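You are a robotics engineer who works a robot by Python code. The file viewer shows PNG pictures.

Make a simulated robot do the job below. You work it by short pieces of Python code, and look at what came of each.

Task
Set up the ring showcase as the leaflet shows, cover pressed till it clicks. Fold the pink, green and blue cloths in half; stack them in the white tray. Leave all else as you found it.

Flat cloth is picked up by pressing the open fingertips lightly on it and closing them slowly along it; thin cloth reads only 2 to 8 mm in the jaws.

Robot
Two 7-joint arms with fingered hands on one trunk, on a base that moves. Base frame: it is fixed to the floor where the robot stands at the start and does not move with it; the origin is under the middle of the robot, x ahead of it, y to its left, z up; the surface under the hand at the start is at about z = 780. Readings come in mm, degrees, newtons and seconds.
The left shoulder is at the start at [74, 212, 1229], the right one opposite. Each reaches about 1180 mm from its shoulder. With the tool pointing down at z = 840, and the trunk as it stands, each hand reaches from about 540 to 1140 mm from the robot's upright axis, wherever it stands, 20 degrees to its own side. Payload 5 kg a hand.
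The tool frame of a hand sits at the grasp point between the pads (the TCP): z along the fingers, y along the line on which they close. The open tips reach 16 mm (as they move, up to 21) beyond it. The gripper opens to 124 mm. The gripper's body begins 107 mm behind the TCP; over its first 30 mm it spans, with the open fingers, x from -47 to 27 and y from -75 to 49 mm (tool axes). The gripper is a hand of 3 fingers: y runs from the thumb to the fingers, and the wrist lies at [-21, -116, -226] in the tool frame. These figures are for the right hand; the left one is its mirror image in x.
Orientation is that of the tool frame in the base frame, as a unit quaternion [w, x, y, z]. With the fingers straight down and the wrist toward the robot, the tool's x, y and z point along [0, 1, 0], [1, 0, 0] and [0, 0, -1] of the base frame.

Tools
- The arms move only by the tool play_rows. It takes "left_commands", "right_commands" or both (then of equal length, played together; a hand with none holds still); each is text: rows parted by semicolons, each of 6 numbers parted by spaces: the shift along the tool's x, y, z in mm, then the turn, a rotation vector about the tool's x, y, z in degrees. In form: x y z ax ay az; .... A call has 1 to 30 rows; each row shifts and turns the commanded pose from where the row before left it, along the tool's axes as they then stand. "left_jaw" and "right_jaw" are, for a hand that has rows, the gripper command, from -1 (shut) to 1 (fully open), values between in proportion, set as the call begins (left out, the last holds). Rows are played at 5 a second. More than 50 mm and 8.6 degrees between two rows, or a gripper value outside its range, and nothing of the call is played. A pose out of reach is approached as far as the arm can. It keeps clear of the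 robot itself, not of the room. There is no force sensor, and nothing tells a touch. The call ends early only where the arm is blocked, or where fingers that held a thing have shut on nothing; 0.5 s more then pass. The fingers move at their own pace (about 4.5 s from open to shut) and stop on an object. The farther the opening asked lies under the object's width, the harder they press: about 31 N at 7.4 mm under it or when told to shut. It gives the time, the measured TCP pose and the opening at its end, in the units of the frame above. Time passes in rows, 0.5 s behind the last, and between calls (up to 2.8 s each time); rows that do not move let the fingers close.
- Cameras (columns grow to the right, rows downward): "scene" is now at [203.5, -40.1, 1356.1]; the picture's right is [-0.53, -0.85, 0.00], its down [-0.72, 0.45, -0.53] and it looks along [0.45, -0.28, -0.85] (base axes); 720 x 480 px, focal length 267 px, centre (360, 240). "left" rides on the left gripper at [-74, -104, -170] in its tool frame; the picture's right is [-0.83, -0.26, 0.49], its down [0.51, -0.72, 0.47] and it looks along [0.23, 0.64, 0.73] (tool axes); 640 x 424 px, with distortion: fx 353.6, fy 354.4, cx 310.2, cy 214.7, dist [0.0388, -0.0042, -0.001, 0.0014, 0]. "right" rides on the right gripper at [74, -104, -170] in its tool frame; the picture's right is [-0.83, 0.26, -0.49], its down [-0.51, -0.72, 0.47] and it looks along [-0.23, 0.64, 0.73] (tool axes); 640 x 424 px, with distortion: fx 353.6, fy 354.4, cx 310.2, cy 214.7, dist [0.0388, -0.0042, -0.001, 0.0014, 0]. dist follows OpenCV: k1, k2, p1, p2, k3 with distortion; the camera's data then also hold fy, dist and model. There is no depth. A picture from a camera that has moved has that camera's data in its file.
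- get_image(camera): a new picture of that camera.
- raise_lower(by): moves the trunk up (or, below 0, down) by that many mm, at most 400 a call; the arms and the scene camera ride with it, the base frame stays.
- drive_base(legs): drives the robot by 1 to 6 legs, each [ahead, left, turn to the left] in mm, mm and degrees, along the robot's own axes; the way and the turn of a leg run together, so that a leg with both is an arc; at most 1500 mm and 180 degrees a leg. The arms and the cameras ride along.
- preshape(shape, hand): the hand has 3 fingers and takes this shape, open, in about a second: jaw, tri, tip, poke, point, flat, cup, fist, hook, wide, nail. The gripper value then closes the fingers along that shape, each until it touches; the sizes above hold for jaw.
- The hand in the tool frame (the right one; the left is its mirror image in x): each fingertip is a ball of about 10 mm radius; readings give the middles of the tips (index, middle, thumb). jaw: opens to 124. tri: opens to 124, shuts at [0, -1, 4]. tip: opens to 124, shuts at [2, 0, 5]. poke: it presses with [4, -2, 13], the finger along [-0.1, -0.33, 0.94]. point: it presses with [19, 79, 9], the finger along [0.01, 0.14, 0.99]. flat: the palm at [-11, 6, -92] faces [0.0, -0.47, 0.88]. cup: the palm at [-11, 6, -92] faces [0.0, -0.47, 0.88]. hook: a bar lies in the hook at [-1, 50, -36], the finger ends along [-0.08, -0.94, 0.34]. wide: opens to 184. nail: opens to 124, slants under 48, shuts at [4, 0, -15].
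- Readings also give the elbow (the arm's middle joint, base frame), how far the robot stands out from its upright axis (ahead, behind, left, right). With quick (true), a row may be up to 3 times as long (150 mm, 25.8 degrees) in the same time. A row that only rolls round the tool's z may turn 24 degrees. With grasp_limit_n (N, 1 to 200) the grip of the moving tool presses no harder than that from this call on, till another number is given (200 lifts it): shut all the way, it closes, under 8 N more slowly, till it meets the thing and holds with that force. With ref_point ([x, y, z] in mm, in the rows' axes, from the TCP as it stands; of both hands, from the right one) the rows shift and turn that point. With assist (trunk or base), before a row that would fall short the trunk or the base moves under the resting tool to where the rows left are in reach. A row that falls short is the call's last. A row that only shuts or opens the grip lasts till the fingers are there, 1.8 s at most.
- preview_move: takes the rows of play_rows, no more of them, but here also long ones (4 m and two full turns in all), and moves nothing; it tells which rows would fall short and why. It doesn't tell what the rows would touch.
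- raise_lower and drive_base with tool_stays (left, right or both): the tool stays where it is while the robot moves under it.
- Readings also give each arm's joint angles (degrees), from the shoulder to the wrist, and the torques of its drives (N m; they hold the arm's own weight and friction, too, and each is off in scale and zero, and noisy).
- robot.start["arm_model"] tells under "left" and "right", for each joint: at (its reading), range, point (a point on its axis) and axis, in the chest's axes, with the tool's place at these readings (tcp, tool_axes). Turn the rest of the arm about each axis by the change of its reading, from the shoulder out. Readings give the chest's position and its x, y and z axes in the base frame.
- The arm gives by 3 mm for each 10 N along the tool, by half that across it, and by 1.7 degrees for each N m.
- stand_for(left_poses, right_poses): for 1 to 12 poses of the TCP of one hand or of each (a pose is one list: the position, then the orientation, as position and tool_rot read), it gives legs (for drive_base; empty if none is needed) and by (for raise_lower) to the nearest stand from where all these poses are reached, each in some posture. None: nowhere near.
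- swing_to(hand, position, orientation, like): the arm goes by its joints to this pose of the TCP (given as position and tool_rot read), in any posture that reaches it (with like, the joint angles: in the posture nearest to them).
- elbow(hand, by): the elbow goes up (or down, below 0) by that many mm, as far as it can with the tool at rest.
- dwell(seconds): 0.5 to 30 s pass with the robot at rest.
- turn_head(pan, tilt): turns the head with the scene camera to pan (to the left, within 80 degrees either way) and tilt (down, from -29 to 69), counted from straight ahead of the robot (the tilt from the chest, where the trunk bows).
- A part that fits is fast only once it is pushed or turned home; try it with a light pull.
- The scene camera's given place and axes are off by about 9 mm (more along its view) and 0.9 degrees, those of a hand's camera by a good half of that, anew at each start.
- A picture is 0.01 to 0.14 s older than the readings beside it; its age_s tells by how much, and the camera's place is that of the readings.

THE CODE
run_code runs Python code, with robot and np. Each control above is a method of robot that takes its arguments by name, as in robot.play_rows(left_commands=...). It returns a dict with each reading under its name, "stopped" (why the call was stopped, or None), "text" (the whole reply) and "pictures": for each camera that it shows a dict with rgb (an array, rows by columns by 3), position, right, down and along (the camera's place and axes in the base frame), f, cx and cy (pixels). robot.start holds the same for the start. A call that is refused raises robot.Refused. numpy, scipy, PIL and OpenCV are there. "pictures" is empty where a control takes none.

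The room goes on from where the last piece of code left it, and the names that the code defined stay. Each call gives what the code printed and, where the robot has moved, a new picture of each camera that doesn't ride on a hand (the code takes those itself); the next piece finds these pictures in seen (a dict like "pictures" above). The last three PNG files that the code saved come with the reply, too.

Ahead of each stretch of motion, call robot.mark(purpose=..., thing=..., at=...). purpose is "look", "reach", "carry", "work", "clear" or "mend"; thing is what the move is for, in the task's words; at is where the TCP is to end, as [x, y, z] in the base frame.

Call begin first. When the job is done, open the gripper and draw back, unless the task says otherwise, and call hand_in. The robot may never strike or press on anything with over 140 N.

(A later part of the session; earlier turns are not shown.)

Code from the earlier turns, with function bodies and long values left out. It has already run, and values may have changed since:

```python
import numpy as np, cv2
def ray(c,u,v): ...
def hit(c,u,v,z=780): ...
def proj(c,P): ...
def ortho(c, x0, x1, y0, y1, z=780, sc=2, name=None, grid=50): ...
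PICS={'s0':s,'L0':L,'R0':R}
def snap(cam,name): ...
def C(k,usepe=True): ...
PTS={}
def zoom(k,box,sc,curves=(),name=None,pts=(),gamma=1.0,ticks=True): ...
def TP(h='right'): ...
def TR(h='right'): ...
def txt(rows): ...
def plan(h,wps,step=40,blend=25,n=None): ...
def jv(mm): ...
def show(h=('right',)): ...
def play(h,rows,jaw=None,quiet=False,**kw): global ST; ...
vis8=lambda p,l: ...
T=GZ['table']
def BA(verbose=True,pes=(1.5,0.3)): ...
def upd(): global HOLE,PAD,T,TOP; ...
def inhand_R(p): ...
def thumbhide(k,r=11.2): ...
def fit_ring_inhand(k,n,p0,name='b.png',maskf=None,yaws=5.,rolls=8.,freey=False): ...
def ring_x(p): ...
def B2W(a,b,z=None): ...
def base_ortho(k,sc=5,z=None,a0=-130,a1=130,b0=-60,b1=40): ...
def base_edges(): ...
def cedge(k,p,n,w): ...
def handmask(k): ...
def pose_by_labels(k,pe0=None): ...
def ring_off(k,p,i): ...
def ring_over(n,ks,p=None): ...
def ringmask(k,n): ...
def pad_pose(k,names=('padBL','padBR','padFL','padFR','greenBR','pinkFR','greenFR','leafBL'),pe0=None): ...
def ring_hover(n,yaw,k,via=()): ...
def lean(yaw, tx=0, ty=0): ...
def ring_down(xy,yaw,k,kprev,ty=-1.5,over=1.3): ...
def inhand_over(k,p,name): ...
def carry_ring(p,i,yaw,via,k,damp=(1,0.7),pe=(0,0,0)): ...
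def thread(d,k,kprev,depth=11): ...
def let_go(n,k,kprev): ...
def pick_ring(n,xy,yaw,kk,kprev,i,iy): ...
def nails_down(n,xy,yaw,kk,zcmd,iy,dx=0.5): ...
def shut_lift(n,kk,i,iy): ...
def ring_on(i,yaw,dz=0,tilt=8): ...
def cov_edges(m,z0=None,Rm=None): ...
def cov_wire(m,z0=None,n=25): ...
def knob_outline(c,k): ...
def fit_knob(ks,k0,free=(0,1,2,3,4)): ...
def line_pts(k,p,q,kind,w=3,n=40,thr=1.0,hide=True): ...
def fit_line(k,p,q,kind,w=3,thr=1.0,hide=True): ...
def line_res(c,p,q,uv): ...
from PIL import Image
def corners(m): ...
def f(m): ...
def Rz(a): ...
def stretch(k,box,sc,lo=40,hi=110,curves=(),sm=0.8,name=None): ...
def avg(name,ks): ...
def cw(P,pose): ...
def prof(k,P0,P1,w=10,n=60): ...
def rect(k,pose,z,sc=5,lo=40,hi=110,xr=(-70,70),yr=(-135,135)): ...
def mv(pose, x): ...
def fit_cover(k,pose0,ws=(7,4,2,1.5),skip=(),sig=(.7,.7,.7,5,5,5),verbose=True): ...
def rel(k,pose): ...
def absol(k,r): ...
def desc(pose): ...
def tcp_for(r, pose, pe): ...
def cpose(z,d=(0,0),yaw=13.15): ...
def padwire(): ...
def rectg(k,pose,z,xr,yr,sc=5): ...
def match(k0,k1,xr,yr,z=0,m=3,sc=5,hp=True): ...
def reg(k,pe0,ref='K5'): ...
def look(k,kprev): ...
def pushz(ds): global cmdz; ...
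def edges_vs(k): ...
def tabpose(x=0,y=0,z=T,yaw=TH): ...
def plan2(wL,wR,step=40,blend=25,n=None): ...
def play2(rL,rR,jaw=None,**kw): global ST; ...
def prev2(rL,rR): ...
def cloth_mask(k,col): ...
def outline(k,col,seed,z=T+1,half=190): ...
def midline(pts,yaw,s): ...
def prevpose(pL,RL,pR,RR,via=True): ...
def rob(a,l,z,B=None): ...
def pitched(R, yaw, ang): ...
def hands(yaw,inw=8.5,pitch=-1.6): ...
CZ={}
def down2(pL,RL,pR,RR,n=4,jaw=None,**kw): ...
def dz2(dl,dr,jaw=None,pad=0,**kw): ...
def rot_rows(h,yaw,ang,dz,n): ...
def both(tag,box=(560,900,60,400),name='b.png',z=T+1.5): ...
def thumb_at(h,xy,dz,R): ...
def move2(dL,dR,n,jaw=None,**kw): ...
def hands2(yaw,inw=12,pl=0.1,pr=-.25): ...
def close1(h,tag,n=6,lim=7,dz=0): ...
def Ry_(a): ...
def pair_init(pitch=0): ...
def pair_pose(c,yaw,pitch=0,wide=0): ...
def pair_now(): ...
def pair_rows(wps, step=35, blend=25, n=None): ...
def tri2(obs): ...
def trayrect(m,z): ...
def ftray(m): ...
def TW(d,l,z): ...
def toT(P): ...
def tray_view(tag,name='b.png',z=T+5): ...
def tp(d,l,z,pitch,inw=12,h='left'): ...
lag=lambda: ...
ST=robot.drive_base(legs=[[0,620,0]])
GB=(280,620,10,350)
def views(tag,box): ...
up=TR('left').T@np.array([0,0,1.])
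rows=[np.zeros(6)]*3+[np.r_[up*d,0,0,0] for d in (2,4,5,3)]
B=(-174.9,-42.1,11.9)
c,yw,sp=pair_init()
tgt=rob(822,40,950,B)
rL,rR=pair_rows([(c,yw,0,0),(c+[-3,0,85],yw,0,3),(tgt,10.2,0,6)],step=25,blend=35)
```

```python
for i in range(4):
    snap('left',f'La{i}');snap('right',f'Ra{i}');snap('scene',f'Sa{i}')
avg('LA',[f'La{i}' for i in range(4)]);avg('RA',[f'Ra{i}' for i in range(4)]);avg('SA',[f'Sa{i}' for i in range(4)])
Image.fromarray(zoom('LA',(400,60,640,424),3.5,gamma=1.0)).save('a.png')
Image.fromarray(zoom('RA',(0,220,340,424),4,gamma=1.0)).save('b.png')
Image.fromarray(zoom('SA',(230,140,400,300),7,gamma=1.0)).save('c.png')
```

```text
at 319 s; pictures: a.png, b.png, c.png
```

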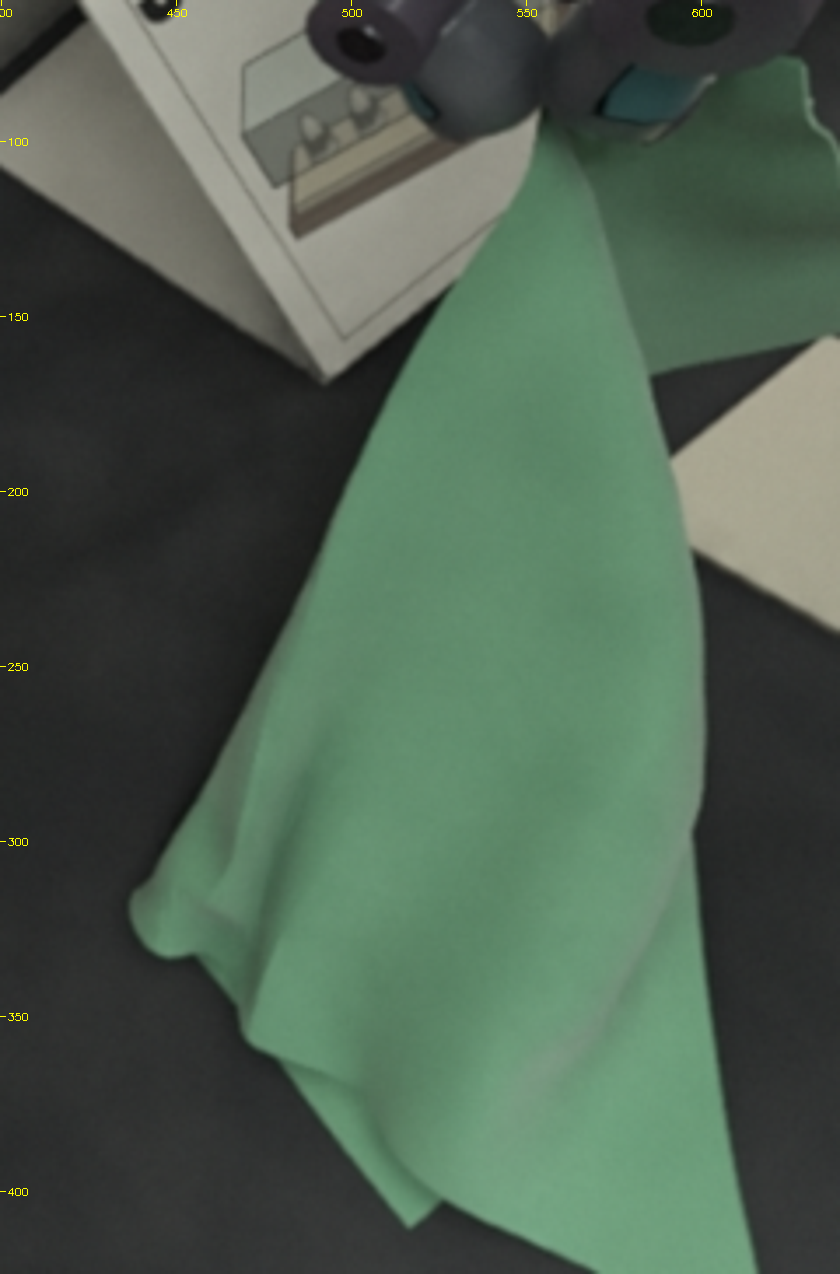

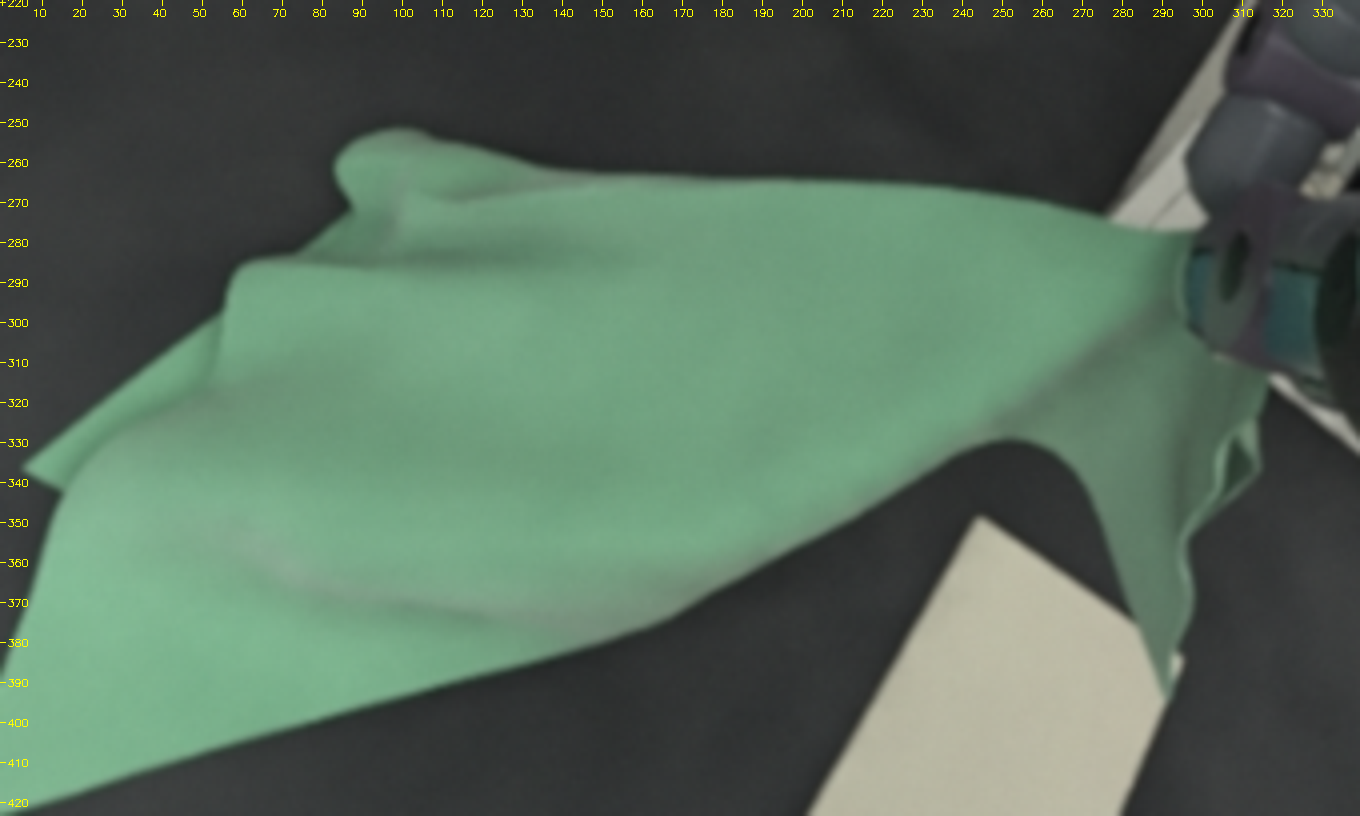

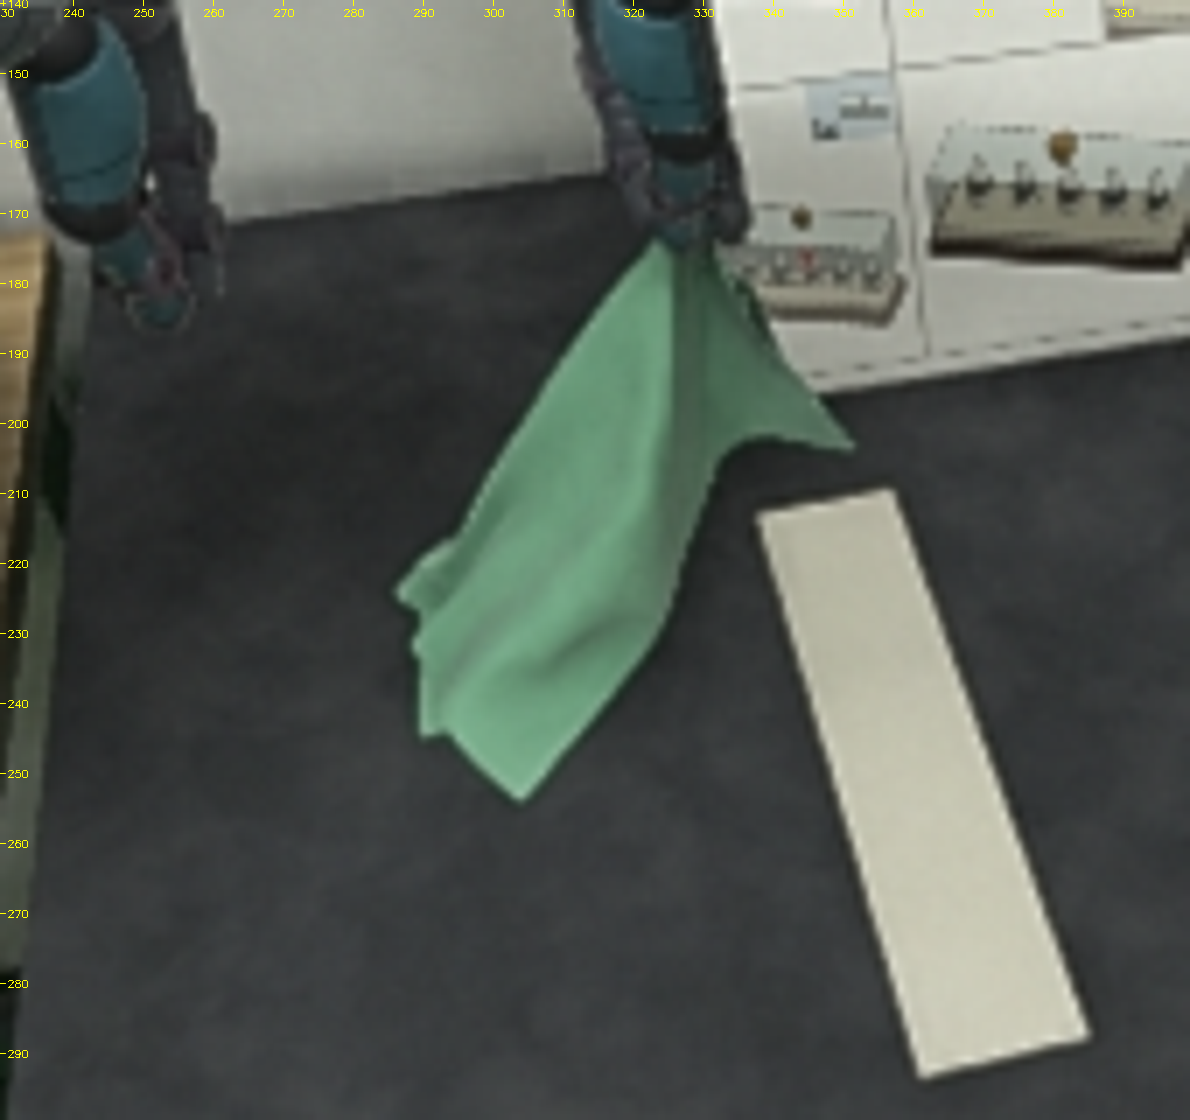

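```python
def res(P,obs): return [np.round(proj(C(k),P)[0]-[u,v],1).tolist() for k,u,v in obs]
feats={'lowcorner':[('LA',516.5,410.5),('RA',5.5,336.2),('SA',289.7,244.7)],
 'bulge':[('LA',437,321),('RA',83,260),('SA',286,224.3)],
 'wave':[('LA',470,356),('RA',59,286),('SA',288.5,231.5)],
 'rightnear':[('RA',291,395),('SA',351.5,203.5)]}
F={}
for n,o in feats.items():
    P=tri2(o);F[n]=P;print(n,P.round(1),res(P,o),[hit(C(k),u,v,T+1).round(0).tolist() for k,u,v in o])
print('upcorner',hit(C('SA'),304,254,T+1))
box=(440,720,20,300)
Image.fromarray(np.hstack([ortho(C(k),*box,z=T+3,sc=2.2,grid=50) for k in ('LA','RA','SA')])).save('a.png')
print({k:v for k,v in PTS.items()})
```

```text
lowcorner [527.9 192.7 780.1] [[-0.1, 1.7], [3.2, 1.5], [-0.5, -0.2]] [[529.0, 192.0, 780.0], [527.0, 195.0, 780.0], [527.0, 191.0, 780.0]]
bulge [599.  211.5 791.2] [[3.5, 8.0], [7.7, -3.0], [-0.2, -0.5]] [[610.0, 212.0, 780.0], [596.0, 216.0, 780.0], [608.0, 215.0, 780.0]]
wave [570.3 201.5 789.3] [[0.4, 1.7], [3.6, 1.8], [-0.8, -0.2]] [[574.0, 202.0, 780.0], [571.0, 207.0, 780.0], [578.0, 203.0, 780.0]]
rightnear [631.6  15.  836.1] [[1.9, 0.5], [-0.4, 0.3]] [[653.0, -1.0, 780.0], [694.0, 16.0, 780.0]]
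upcorner [493.4 146.3 779.9]
{'pinkBR': array([863.1, 128.1, 779.6]), 'pinkFR': array([613.8,  93.4, 779.8]), 'pinkFL': array([575.5, 338.8, 779.4]), 'pinkBL': array([826.6, 375.1, 779.9]), 'greenBR': array([586.5,  80.6, 779.3]), 'greenBL': array([532.4, 323.3, 780.1]), 'greenFR': array([339.4,  27.4, 779.9]), 'greenFL': array([285.5, 270.6, 779.8]), 'padBL': array([649.3,  59.2, 781.5]), 'padBR': array([664. ,  -0.7, 780.9]), 'padFL': array([367.6,  -9.5, 780.9]), 'padFR': array([382.4, -69.9, 780.8]), 'blueBL': array([ 707.9, -455.6,  779.4]), 'blueFL': array([ 458.6, -493.4,  779.8]), 'blueFR': array([ 500.5, -739.2,  779.9]), 'leafBL': array([721.8,  87.8, 781.5]), 'leafBR': array([ 805.9, -322.7,  781.2]), 'faBL': array([ 794.3, -169.6,  816.6]), 'faBR': array([ 822.3, -303. ,  815.4]), 'faTR': array([ 846.6, -298. ,  858.2]), 'topBL': array([ 502.5, -242.3,  804.8]), 'tipA': array([ 589.4, -122.2,  831.5]), 'tipB': array([ 607.8, -166.2,  831.5]), 'tipC': array([ 543.9, -187.6,  831.5]), 'tipD': array([ 604.4, -271.3,  829.2]), 'hole1': array([ 484.3, -274.9,  804.8]), 'hole2': array([ 494.1, -317.1,  804.8]), 'hole3': array([ 503.9, -359.2,  804.8]), 'hole4': array([ 513.8, -401.1,  804.8]), 'faTL': array([ 818.6, -164.8,  859. ]), 'knob': array([ 713.7, -141.5,  863. ]), 'redTL': array([ 477.7, -347. ,  804.9]), 'redTR': array([ 485.8, -381.9,  804.9]), 'redBL': array([ 458.6, -351.6,  804.9]), 'bluTL': array([ 487.6, -389.2,  804.9]), 'bluTR': array([ 495.7, -424.1,  804.9])}
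at 319 s; pictures: a.png
```

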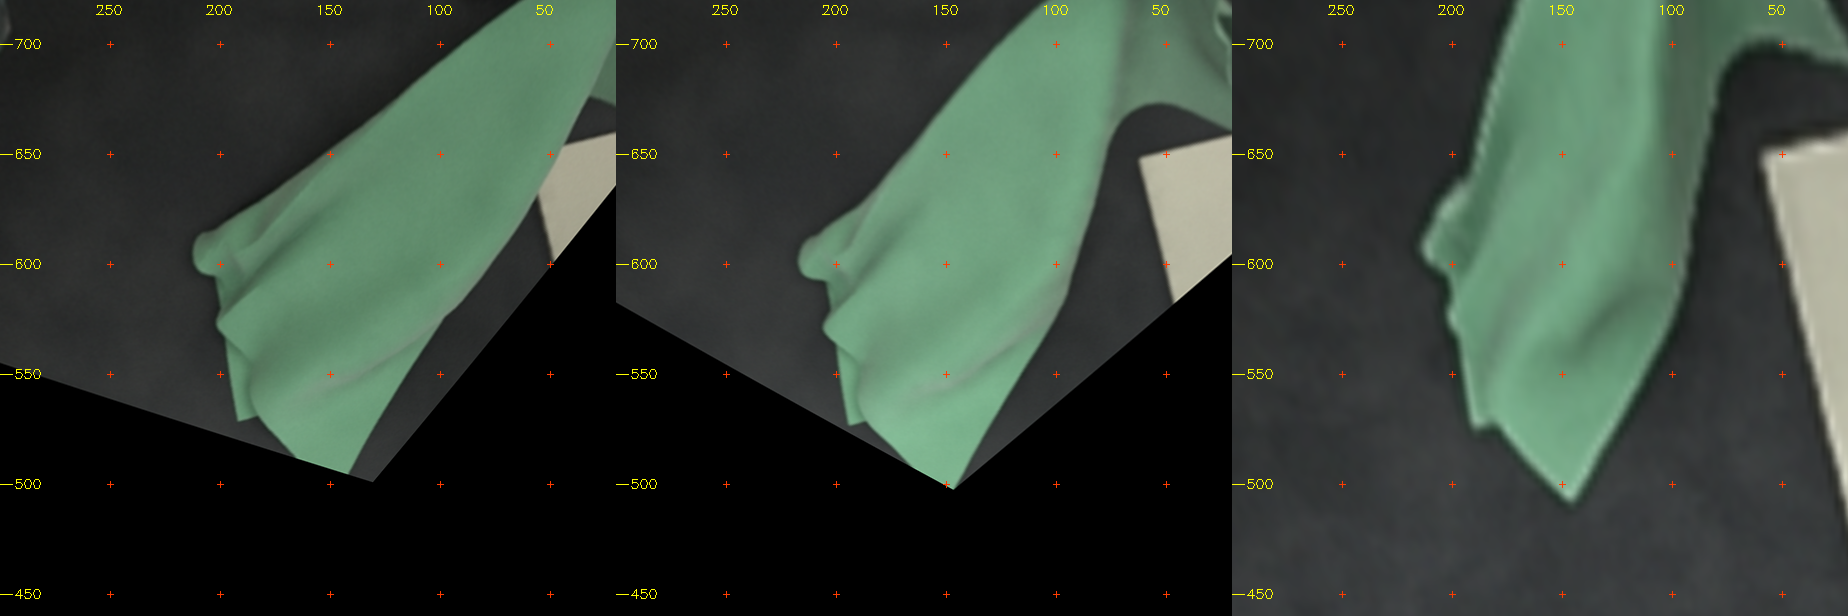

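```python
print([(j['range']) for j in robot.start['arm_model']['right']['joints']] if 'joints' in robot.start['arm_model']['right'] else robot.start['arm_model']['right'])
from scipy.spatial.transform import Rotation as Rot
def rolled(yaw,inw,roll,pitch=0):
    # roll about the pair's forward axis; positive: the ridge's left end goes down
    ax=Rz(yaw)@np.array([1.,0,0])
    return Rot.from_rotvec(-ax*np.radians(roll)).as_matrix()@lean(yaw+inw,0,pitch)
print(rolled(11,0,45).round(2))
for rr in (0,20,35,50):
    rL,rR=plan2([(np.array([540,290,900.]),rolled(11,-11,60))],[(np.array([575,95,1045.]),rolled(11,11,rr))],step=30)
    r=robot.preview_move(left_commands=txt(rL),right_commands=txt(rR));print(rr,len(rL),r['text'][:400])
print(ST['text'])
```

```text
{'at': [37.32, 86.86, -14.95, 119.58, 62.63, -55.92, 37.68], 'range': [[-66.0, 170.0], [-23.0, 147.0], [-147.0, 147.0], [2.0, 144.0], [-164.0, 164.0], [-115.0, 115.0], [-172.0, 172.0]], 'point': [[20.0, -128.0, 0.0], [20.0, -211.7, 0.0], [24.8, -355.0, -6.3], [69.1, -688.9, -7.2], [197.8, -648.5, 48.1], [434.3, -496.8, 154.0], [484.1, -497.1, 130.7]], 'axis': [[0.0, -1.0, 0.0], [-0.7952, 0.0, -0.6063], [0.0332, -0.9985, -0.0436], [-0.3798, -0.053, 0.9236], [0.7876, 0.5051, 0.3528], [0.2563, -0.7893, 0.5579], [0.9055, -0.006, -0.4244]], 'slides': [False, False, False, False, False, False, False], 'tcp': [642.2, -477.1, 8.7], 'tool_axes': [[0.004, 1.0, -0.0057], [0.8839, -0.0008, 0.4677], [0.4677, -0.0069, -0.8838]]}
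[[-0.1  1.   0.1]
 [ 0.7  0.2 -0.7]
 [-0.7 -0.  -0.7]]
0 13 every row is in reach
left fingertips at the last pose, as now bent (base frame): [[544.0, 282.0, 906.0], [544.0, 295.0, 886.0], [532.0, 288.0, 897.0]]
right fingertips at the last pose, as now bent (base frame): [[588.0, 109.0, 1041.0], [580.0, 80.0, 1042.0], [575.0, 97.0, 1044.0]]
20 13 every row is in reach
left fingertips at the last pose, as now bent (base frame): [[544.0, 282.0, 906.0], [544.0, 295.0, 886.0], [532.0, 288.0, 897.0]]
right fingertips at the last pose, as now bent (base frame): [[589.0, 107.0, 1037.0], [580.0, 80.0, 1048.0], [575.0, 97.0, 1043.0]]
35 13 every row is in reach
left fingertips at the last pose, as now bent (base frame): [[544.0, 282.0, 906.0], [544.0, 295.0, 886.0], [532.0, 288.0, 897.0]]
right fingertips at the last pose, as now bent (base frame): [[589.0, 105.0, 1035.0], [580.0, 81.0, 1052.0], [575.0, 97.0, 1043.0]]
50 13 every row is in reach
left fingertips at the last pose, as now bent (base frame): [[544.0, 282.0, 906.0], [544.0, 295.0, 886.0], [532.0, 288.0, 897.0]]
right fingertips at the last pose, as now bent (base frame): [[590.0, 102.0, 1033.0], [579.0, 83.0, 1055.0], [575.0, 96.0, 1042.0]]
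time: 317.8
left_position: [605.4, 260.0, 950.5]
left_tool_rot: [0.004, 0.704, 0.71, 0.002]
left_finger_gap: 3.6
left_shape: jaw
left_fingertips: [[-8.7, 7.8, 3.7], [15.8, 6.9, 3.5], [0.1, -9.0, 2.4]]
left_joint angles: [83.4, 35.7, -47.7, 100.7, 42.5, -82.2, 34.7]
left_joint torques: [36.65, 5.73, 21.3, 3.9, -0.64, 1.66, 0.72]
left_elbow: [139.0, 505.0, 1018.0]
right_position: [638.0, 73.5, 949.3]
right_tool_rot: [0.001, 0.559, 0.829, 0.0]
right_finger_gap: 0.0
right_shape: jaw
right_fingertips: [[9.4, 17.4, 4.7], [-15.1, -1.4, 2.4], [3.7, 1.3, 0.4]]
right_joint angles: [120.2, 37.0, -99.1, 100.2, 57.2, -62.1, 63.7]
right_joint torques: [42.26, -0.65, 22.63, 0.38, -1.14, 0.71, 0.38]
right_elbow: [391.9, -403.0, 1236.0]
left joints allow a turn about the tool's z of: [200.0, -140.0]
right joints allow a turn about the tool's z of: [130.0, -200.0]
trunk travel left (down, up): [-422.0, 141.0]
robot x, y, heading: [-174.9, -42.2, 12.0]
stands out: [890.0, 260.0, 570.0, 560.0]
chest position: [-118.4, -30.3, 1236.8]
chest axes: [[0.8626, 0.1841, -0.4711], [-0.2088, 0.978, -0.0001], [0.4607, 0.0985, 0.8821]]
head pan, tilt: [-12.1, 50.1]
at 319 s; pictures: scene
```

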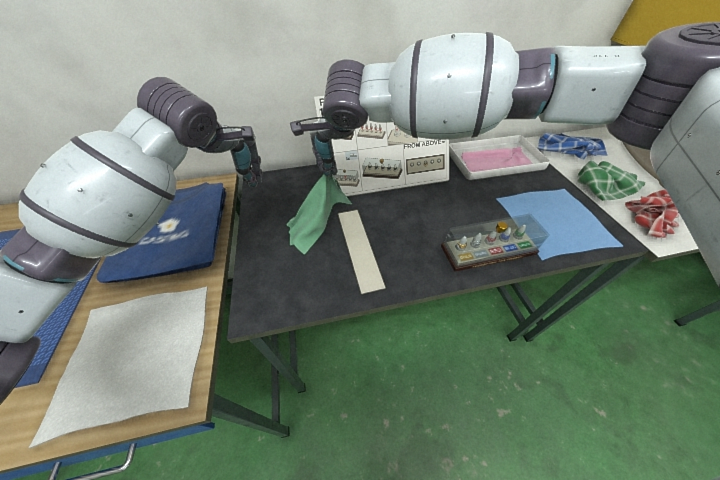

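```python
robot.mark(purpose='mend',thing='green cloth',at=[575,95,1045])
rL,rR=plan2([(np.array([540,295,890.]),rolled(11,-11,55))],[(np.array([575,95,1045.]),rolled(11,11,50))],step=25)
ST=robot.play_rows(left_commands=txt(rL+[np.zeros(6)]*2),right_commands=txt(rR+[np.zeros(6)]*2),left_jaw=jv(56));show(('left','right'))
def shots(tag,n=3):
    for i in range(n):
        snap('left',f'L_{i}');snap('right',f'R_{i}');snap('scene',f'S_{i}')
    for h in 'LRS': avg(h+tag,[f'{h}_{i}' for i in range(n)])
shots('B')
Image.fromarray(np.hstack([zoom('LB',(0,0,640,424),1.4),zoom('RB',(0,0,640,424),1.4)])).save('a.png')
Image.fromarray(zoom('SB',(200,80,420,280),5)).save('b.png')
```

```text
left t 322.4 p [539.7 295.8 890.2] yaw 4.5 z-axis [0.153, -0.802, -0.578] gap 54.9 [[-9.0, 38.4, 5.7], [15.2, 36.8, 4.9], [0.4, -38.2, 3.1]] q [51.7, 43.3, -22.4, 97.3, 89.7, -45.0, 16.1] tau [27.19, 17.06, 19.64, 6.75, 1.09, 1.86, 0.35] stopped None
right t 322.4 p [ 575.2   93.7 1045.9] yaw 18.3 z-axis [0.147, -0.753, -0.641] gap 0.0 [[9.4, 17.4, 4.7], [-14.3, -2.0, 2.6], [3.7, 1.3, 0.4]] q [135.0, 12.4, -111.2, 96.0, 61.4, -101.6, 53.7] tau [43.25, 1.42, 18.54, -2.55, -1.57, -0.78, 0.41] stopped None
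at 323 s; pictures: scene, a.png, b.png
```

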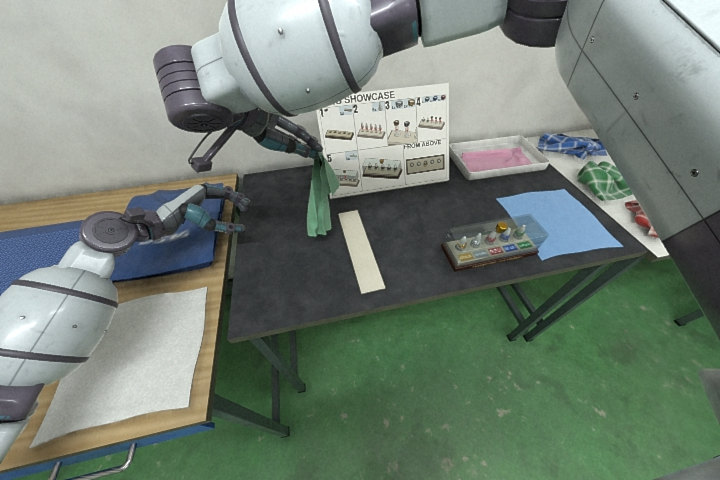

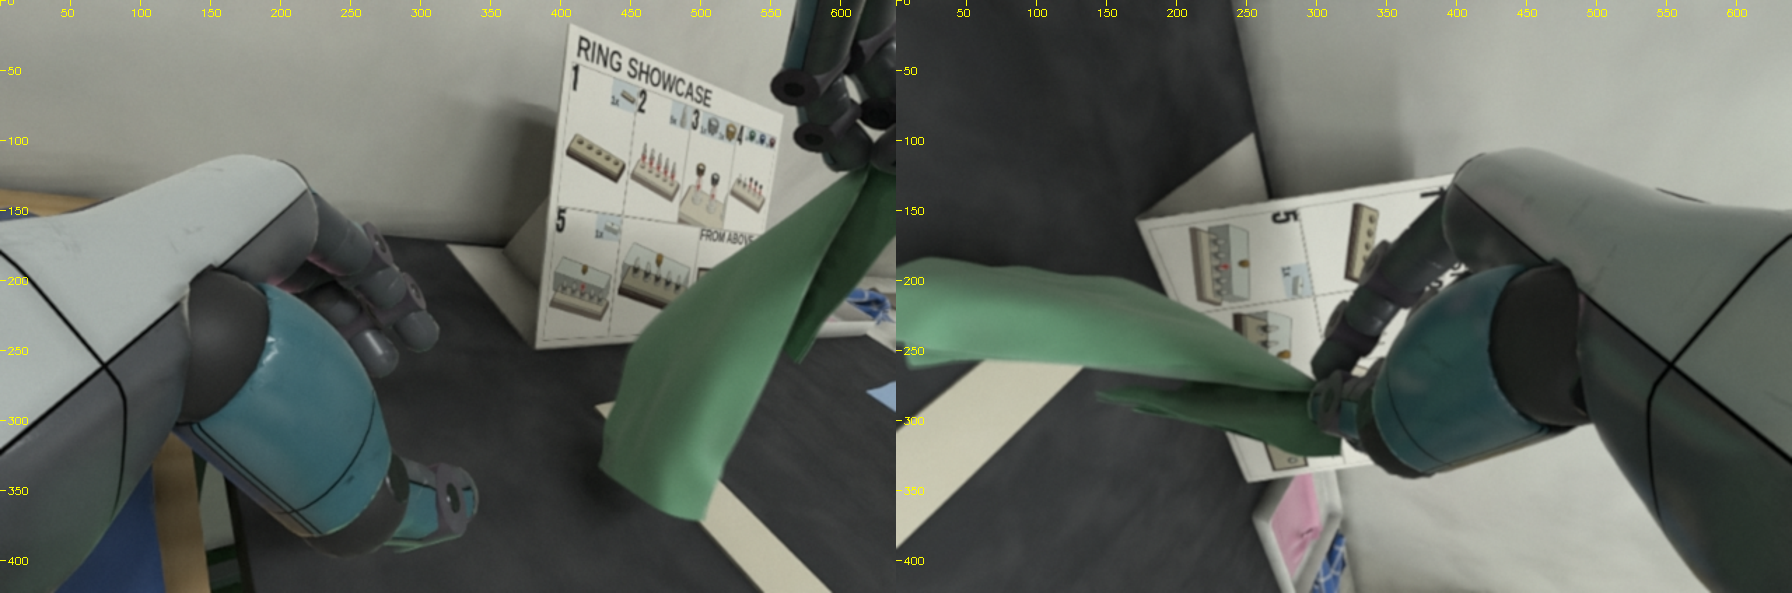

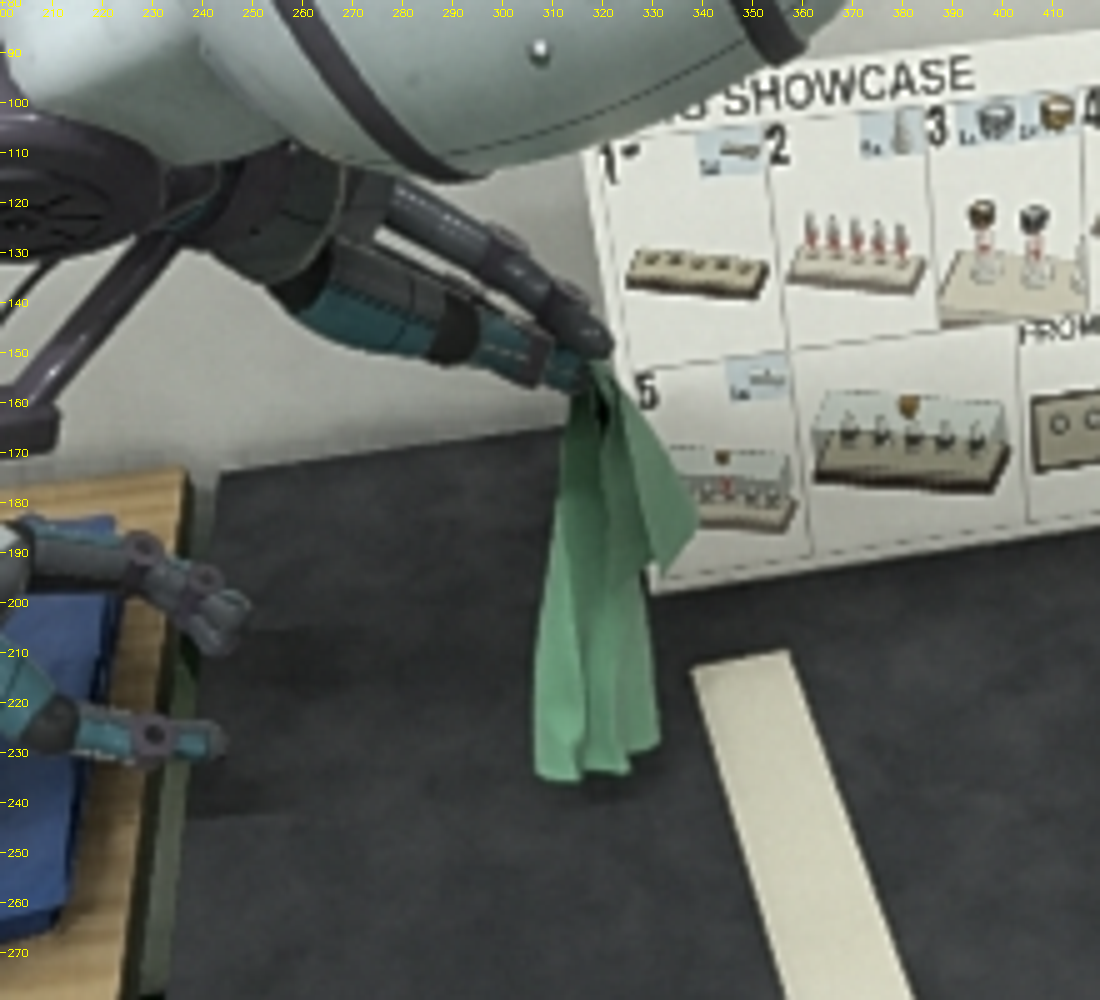

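```python
shots('C',8)
def enh(im,lo=60,hi=190): return np.clip((im.astype(float)-lo)*255/(hi-lo),0,255).astype(np.uint8)
Image.fromarray(enh(zoom('LC',(410,100,640,390),4.2),20,190)).save('a.png')
Image.fromarray(enh(zoom('RC',(0,170,330,340),4.5),20,200)).save('b.png')
Image.fromarray(enh(zoom('SC',(295,145,350,245),12),40,200)).save('c.png')
```

```text
at 327 s; pictures: a.png, b.png, c.png
```

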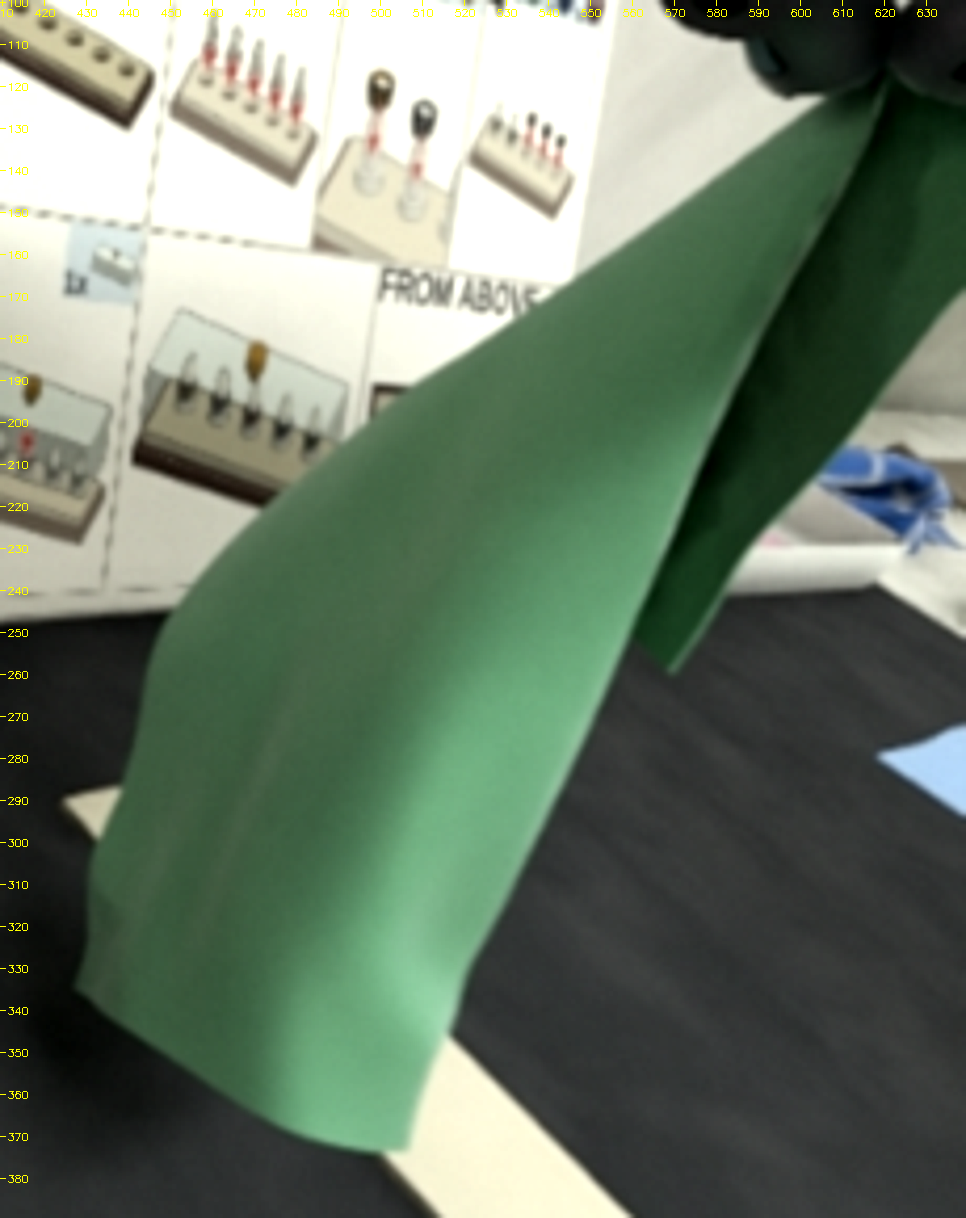

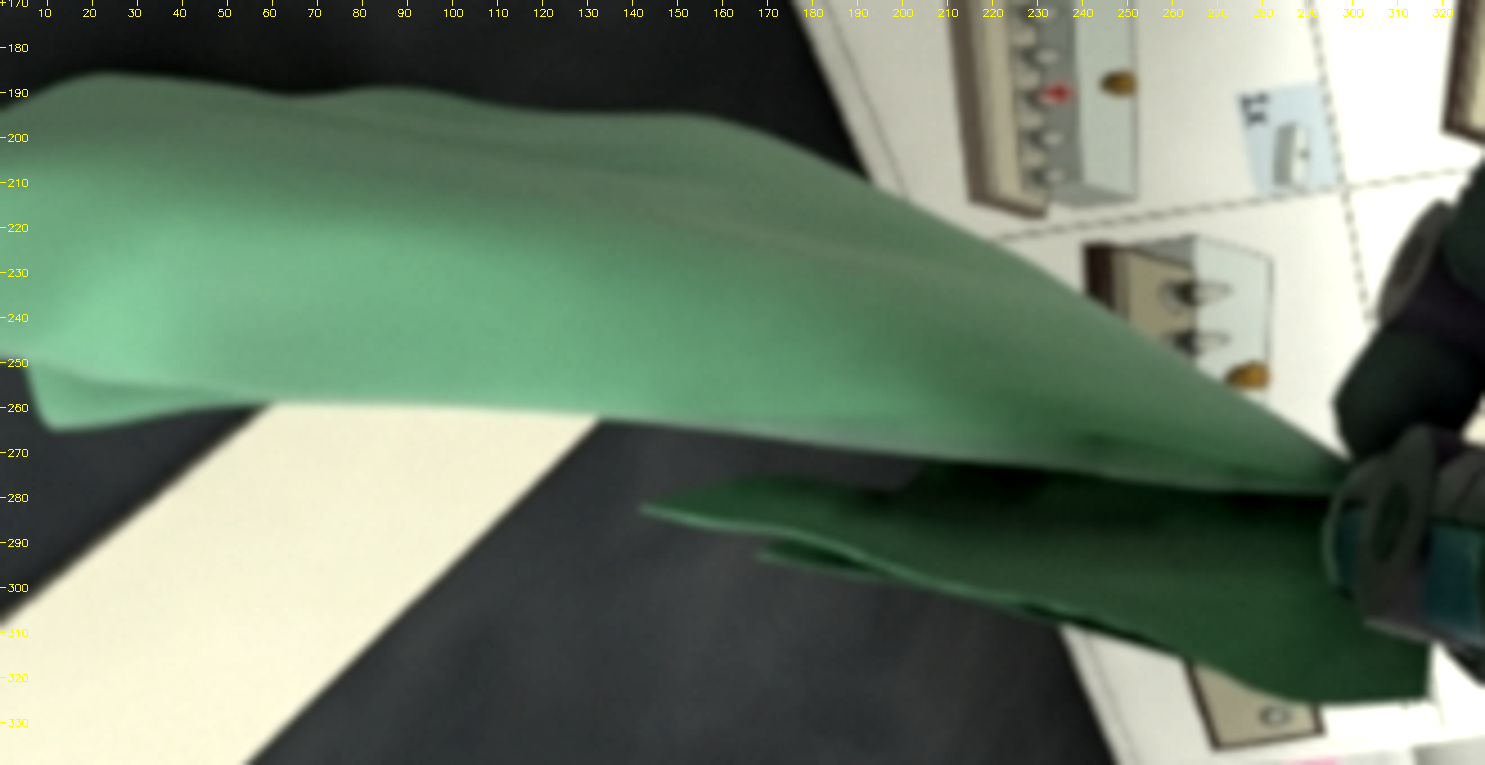

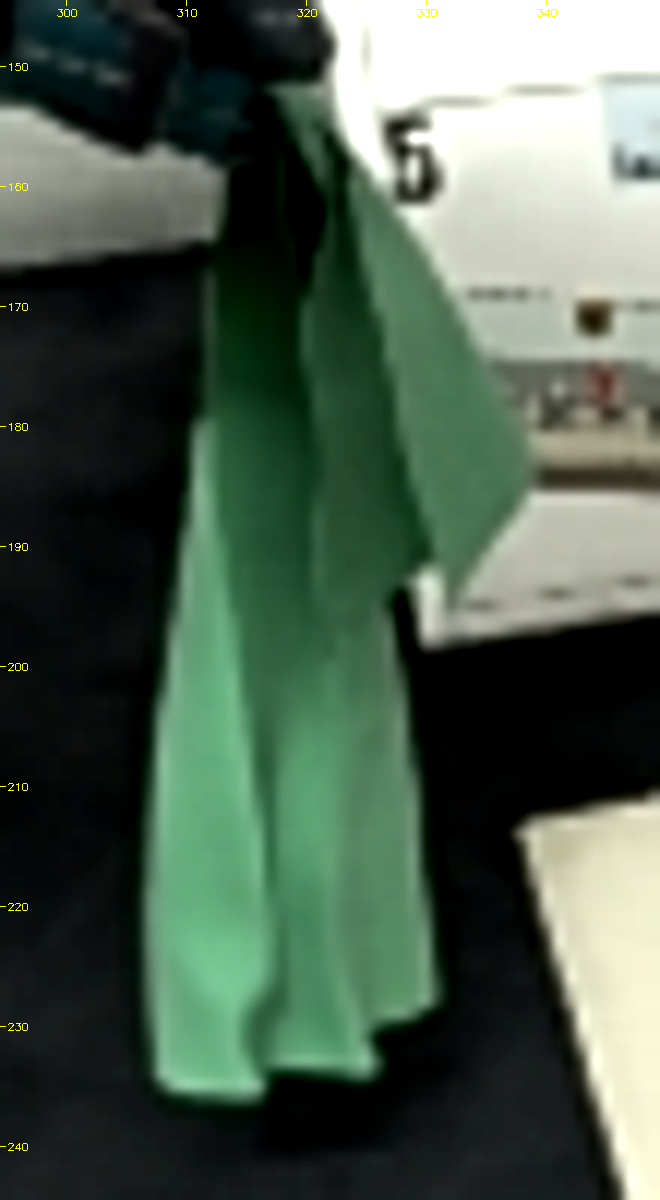

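```python
A=TP('right')+TR('right')@np.array([3,6,6.]);print('apex',A, proj(C('LC'),A),proj(C('SC'),A))
def onsphere(k,u,v,r):
    c=C(k);d=ray(c,u,v);d/=np.linalg.norm(d);o=np.array(c['position'],float)-A;b=o@d;D=b*b-(o@o-r*r)
    return [np.array(c['position'])+d*t for t in (-b-np.sqrt(max(D,0)),-b+np.sqrt(max(D,0)))]
for (u,v) in [(427.5,334.5),(445,347),(465,360),(483,370),(506,373)]:
    c=C('LC');d=ray(c,u,v);d/=np.linalg.norm(d)
    print((u,v))
    for t in (300,320,340,360,380,400):
        P=np.array(c['position'])+d*t
        print('   ',t,P.round(0),'r',round(np.linalg.norm(P-A)),'S',proj(C('SC'),P)[0].round(1),'R',proj(C('RC'),P)[0].round(0))
```

```text
apex [ 580.8   92.8 1038.9] [[631.9 105.5]] [[312.4 152.7]]
(427.5, 334.5)
    300 [534. 178. 853.] r 210 S [289.2 225.8] R [-11. 137.]
    320 [542. 164. 841.] r 214 S [295.7 226.3] R [  5. 152.]
    340 [551. 151. 829.] r 220 S [301.8 226.9] R [ 18. 165.]
    360 [559. 137. 817.] r 227 S [307.8 227.4] R [ 30. 176.]
    380 [568. 124. 805.] r 236 S [313.5 228. ] R [ 40. 186.]
    400 [577. 110. 793.] r 247 S [319.  228.5] R [ 49. 194.]
(445, 347)
    300 [522. 170. 854.] r 209 S [291.5 228.6] R [-26. 157.]
    320 [530. 156. 842.] r 213 S [298.1 229.4] R [-10. 172.]
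    340 [538. 142. 830.] r 219 S [304.5 230. ] R [  4. 185.]
    360 [545. 128. 818.] r 226 S [310.6 230.7] R [ 16. 196.]
    380 [553. 114. 806.] r 235 S [316.5 231.3] R [ 26. 206.]
    400 [561.  99. 795.] r 245 S [322.2 232. ] R [ 36. 214.]
(465, 360)
    300 [510. 161. 857.] r 207 S [293.8 231.4] R [-43. 179.]
    320 [517. 147. 845.] r 211 S [300.6 232.3] R [-26. 194.]
    340 [524. 132. 833.] r 217 S [307.2 233.1] R [-11. 207.]
    360 [531. 118. 821.] r 225 S [313.5 233.9] R [  2. 218.]
    380 [538. 103. 810.] r 234 S [319.6 234.7] R [ 12. 228.]
    400 [545.  88. 798.] r 244 S [325.5 235.4] R [ 22. 236.]
(483, 370)
    300 [500. 155. 860.] r 206 S [295.7 233.4] R [-56. 198.]
    320 [506. 140. 848.] r 210 S [302.7 234.4] R [-38. 213.]
    340 [513. 124. 836.] r 216 S [309.4 235.3] R [-23. 226.]
    360 [519. 109. 825.] r 223 S [315.9 236.2] R [ -9. 238.]
    380 [525.  94. 813.] r 232 S [322.2 237.1] R [  2. 247.]
    400 [532.  79. 802.] r 242 S [328.3 237.9] R [ 12. 256.]
(506, 373)
    300 [493. 146. 868.] r 200 S [298.1 233.5] R [-57. 221.]
    320 [499. 130. 857.] r 204 S [305.3 234.5] R [-38. 237.]
    340 [504. 115. 846.] r 209 S [312.3 235.4] R [-22. 250.]
    360 [510.  99. 834.] r 216 S [319.1 236.3] R [ -9. 261.]
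    380 [516.  83. 823.] r 225 S [325.6 237.2] R [  2. 270.]
    400 [522.  68. 812.] r 235 S [331.9 238.1] R [ 13. 279.]
at 327 s; pictures: none, as the robot has not moved
```

```python
def pv(rL=None,rR=None):
    a={}
    if rL is not None: a['left_commands']=txt(rL)
    if rR is not None: a['right_commands']=txt(rR)
    return robot.preview_move(**a)['text'].split('\n')
for psi in (30,45,60,75,90):
  for ctr in ([560,110],[520,170]):
    pR=np.r_[ctr,1100.];pL=np.r_[ctr,916.]
    rR=plan('right',[(pR,rolled(psi,0,88))],35,25,None);rL=plan('left',[(pL,rolled(psi,0,80))],35,25,None)
    print(psi,ctr,'R',len(rR),pv(None,rR)[0][:150],'| L',len(rL),pv(rL,None)[0][:150])
```

```text
30 [560, 110] R 9 every row is in reach | L 8 every row is in reach
30 [520, 170] R 9 every row is in reach | L 8 every row is in reach
45 [560, 110] R 10 every row is in reach | L 10 every row is in reach
45 [520, 170] R 10 every row is in reach | L 10 every row is in reach
60 [560, 110] R 12 every row is in reach | L 12 every row is in reach
60 [520, 170] R 12 every row is in reach | L 12 every row is in reach
75 [560, 110] R 14 every row is in reach | L 14 every row is in reach
75 [520, 170] R 14 every row is in reach | L 14 every row is in reach
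90 [560, 110] R 16 every row is in reach | L 16 every row is in reach
90 [520, 170] R 16 every row is in reach | L 16 every row is in reach
at 331 s; pictures: scene
```

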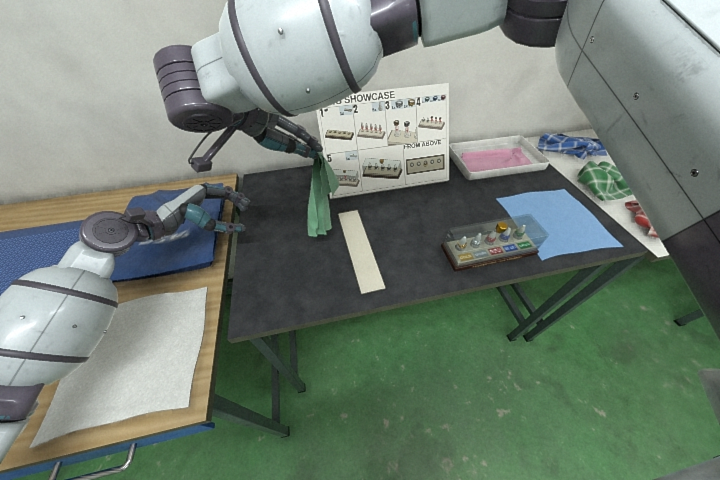

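```python
print(ST['left_elbow'],ST['right_elbow'])
for uv in [(212,420),(2,470),(237,175)]: print(hit(C('SC'),*uv,T).round())
ch=np.array(ST['chest position']);ax=np.array(ST['chest axes']).T
m=robot.start['arm_model']['left'];print([np.round(ch+ax@np.array(p)) for p in m['point'][:2]])
pts=np.array(m['point']);print(np.linalg.norm(pts[3]-pts[1]),np.linalg.norm(pts[5]-pts[3]))
for psi,ro,z in ((45,75,925),(90,75,925)):
    R=rolled(psi,0,ro);p=np.array([555,115,z])-R[:,2]*75;print(psi,p.round(),'wrist',(p+R@np.array([21,-116,-226])).round())
print('now wrist',(TP('left')+TR('left')@np.array([21,-116,-226])).round())
```

```text
[-42.0, 528.0, 914.2] [405.0, -206.9, 1354.9]
[113. 272. 779.]
[ 47. 608. 779.]
[862. 436. 779.]
[array([-128.,   98., 1228.]), array([-145.,  180., 1228.])]
479.8161731330031 443.1592941595606
45 [504. 166. 944.] wrist [264. 242. 983.]
90 [483. 115. 944.] wrist [259.  -1. 983.]
now wrist [392. 480. 986.]
at 331 s; pictures: none, as the robot has not moved
```

```python
robot.mark(purpose='mend',thing='green cloth',at=[555,110,1100])
RL=rolled(42,0,78);pL=np.array([553,115,922.])-RL[:,2]*85
rL,rR=plan2([(pL,RL)],[(np.array([555,110,1100.]),rolled(30,0,92))],step=28)
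t=pv(rL,rR);print(t[0]);assert t[0].startswith('every')
play2(rL+[np.zeros(6)]*3,rR+[np.zeros(6)]*3);print(ST['left_elbow'],ST['right_elbow'])
shots('D',4)
Image.fromarray(np.hstack([zoom('LD',(0,0,640,424),1.4),zoom('RD',(0,0,640,424),1.4)])).save('a.png')
Image.fromarray(zoom('SD',(200,80,420,280),5)).save('b.png')
```

```text
every row is in reach
left t 333.8 p [497.  176.8 939.8] yaw 42.0 z-axis [0.654, -0.728, -0.206] gap 55.2 [[-9.0, 38.4, 5.7], [15.2, 36.8, 4.9], [0.4, -38.2, 3.1]] q [28.2, 13.2, -8.2, 124.9, 23.8, -42.0, 75.7] tau [15.52, 2.89, 8.84, 11.06, 0.3, 2.58, 0.37] stopped None
right t 333.8 p [ 554.9  110.  1099. ] yaw 29.9 z-axis [0.498, -0.866, 0.031] gap 0.0 [[9.4, 17.4, 4.7], [-15.3, -3.6, 2.1], [2.9, 2.1, 1.2]] q [141.5, -2.6, -129.0, 101.9, 43.2, -115.4, 44.9] tau [40.34, 4.89, 13.0, -3.78, -1.45, -1.63, 0.32] stopped None
[-132.1, 288.9, 760.0] [369.0, -92.1, 1395.9]
at 335 s; pictures: scene, a.png, b.png
```

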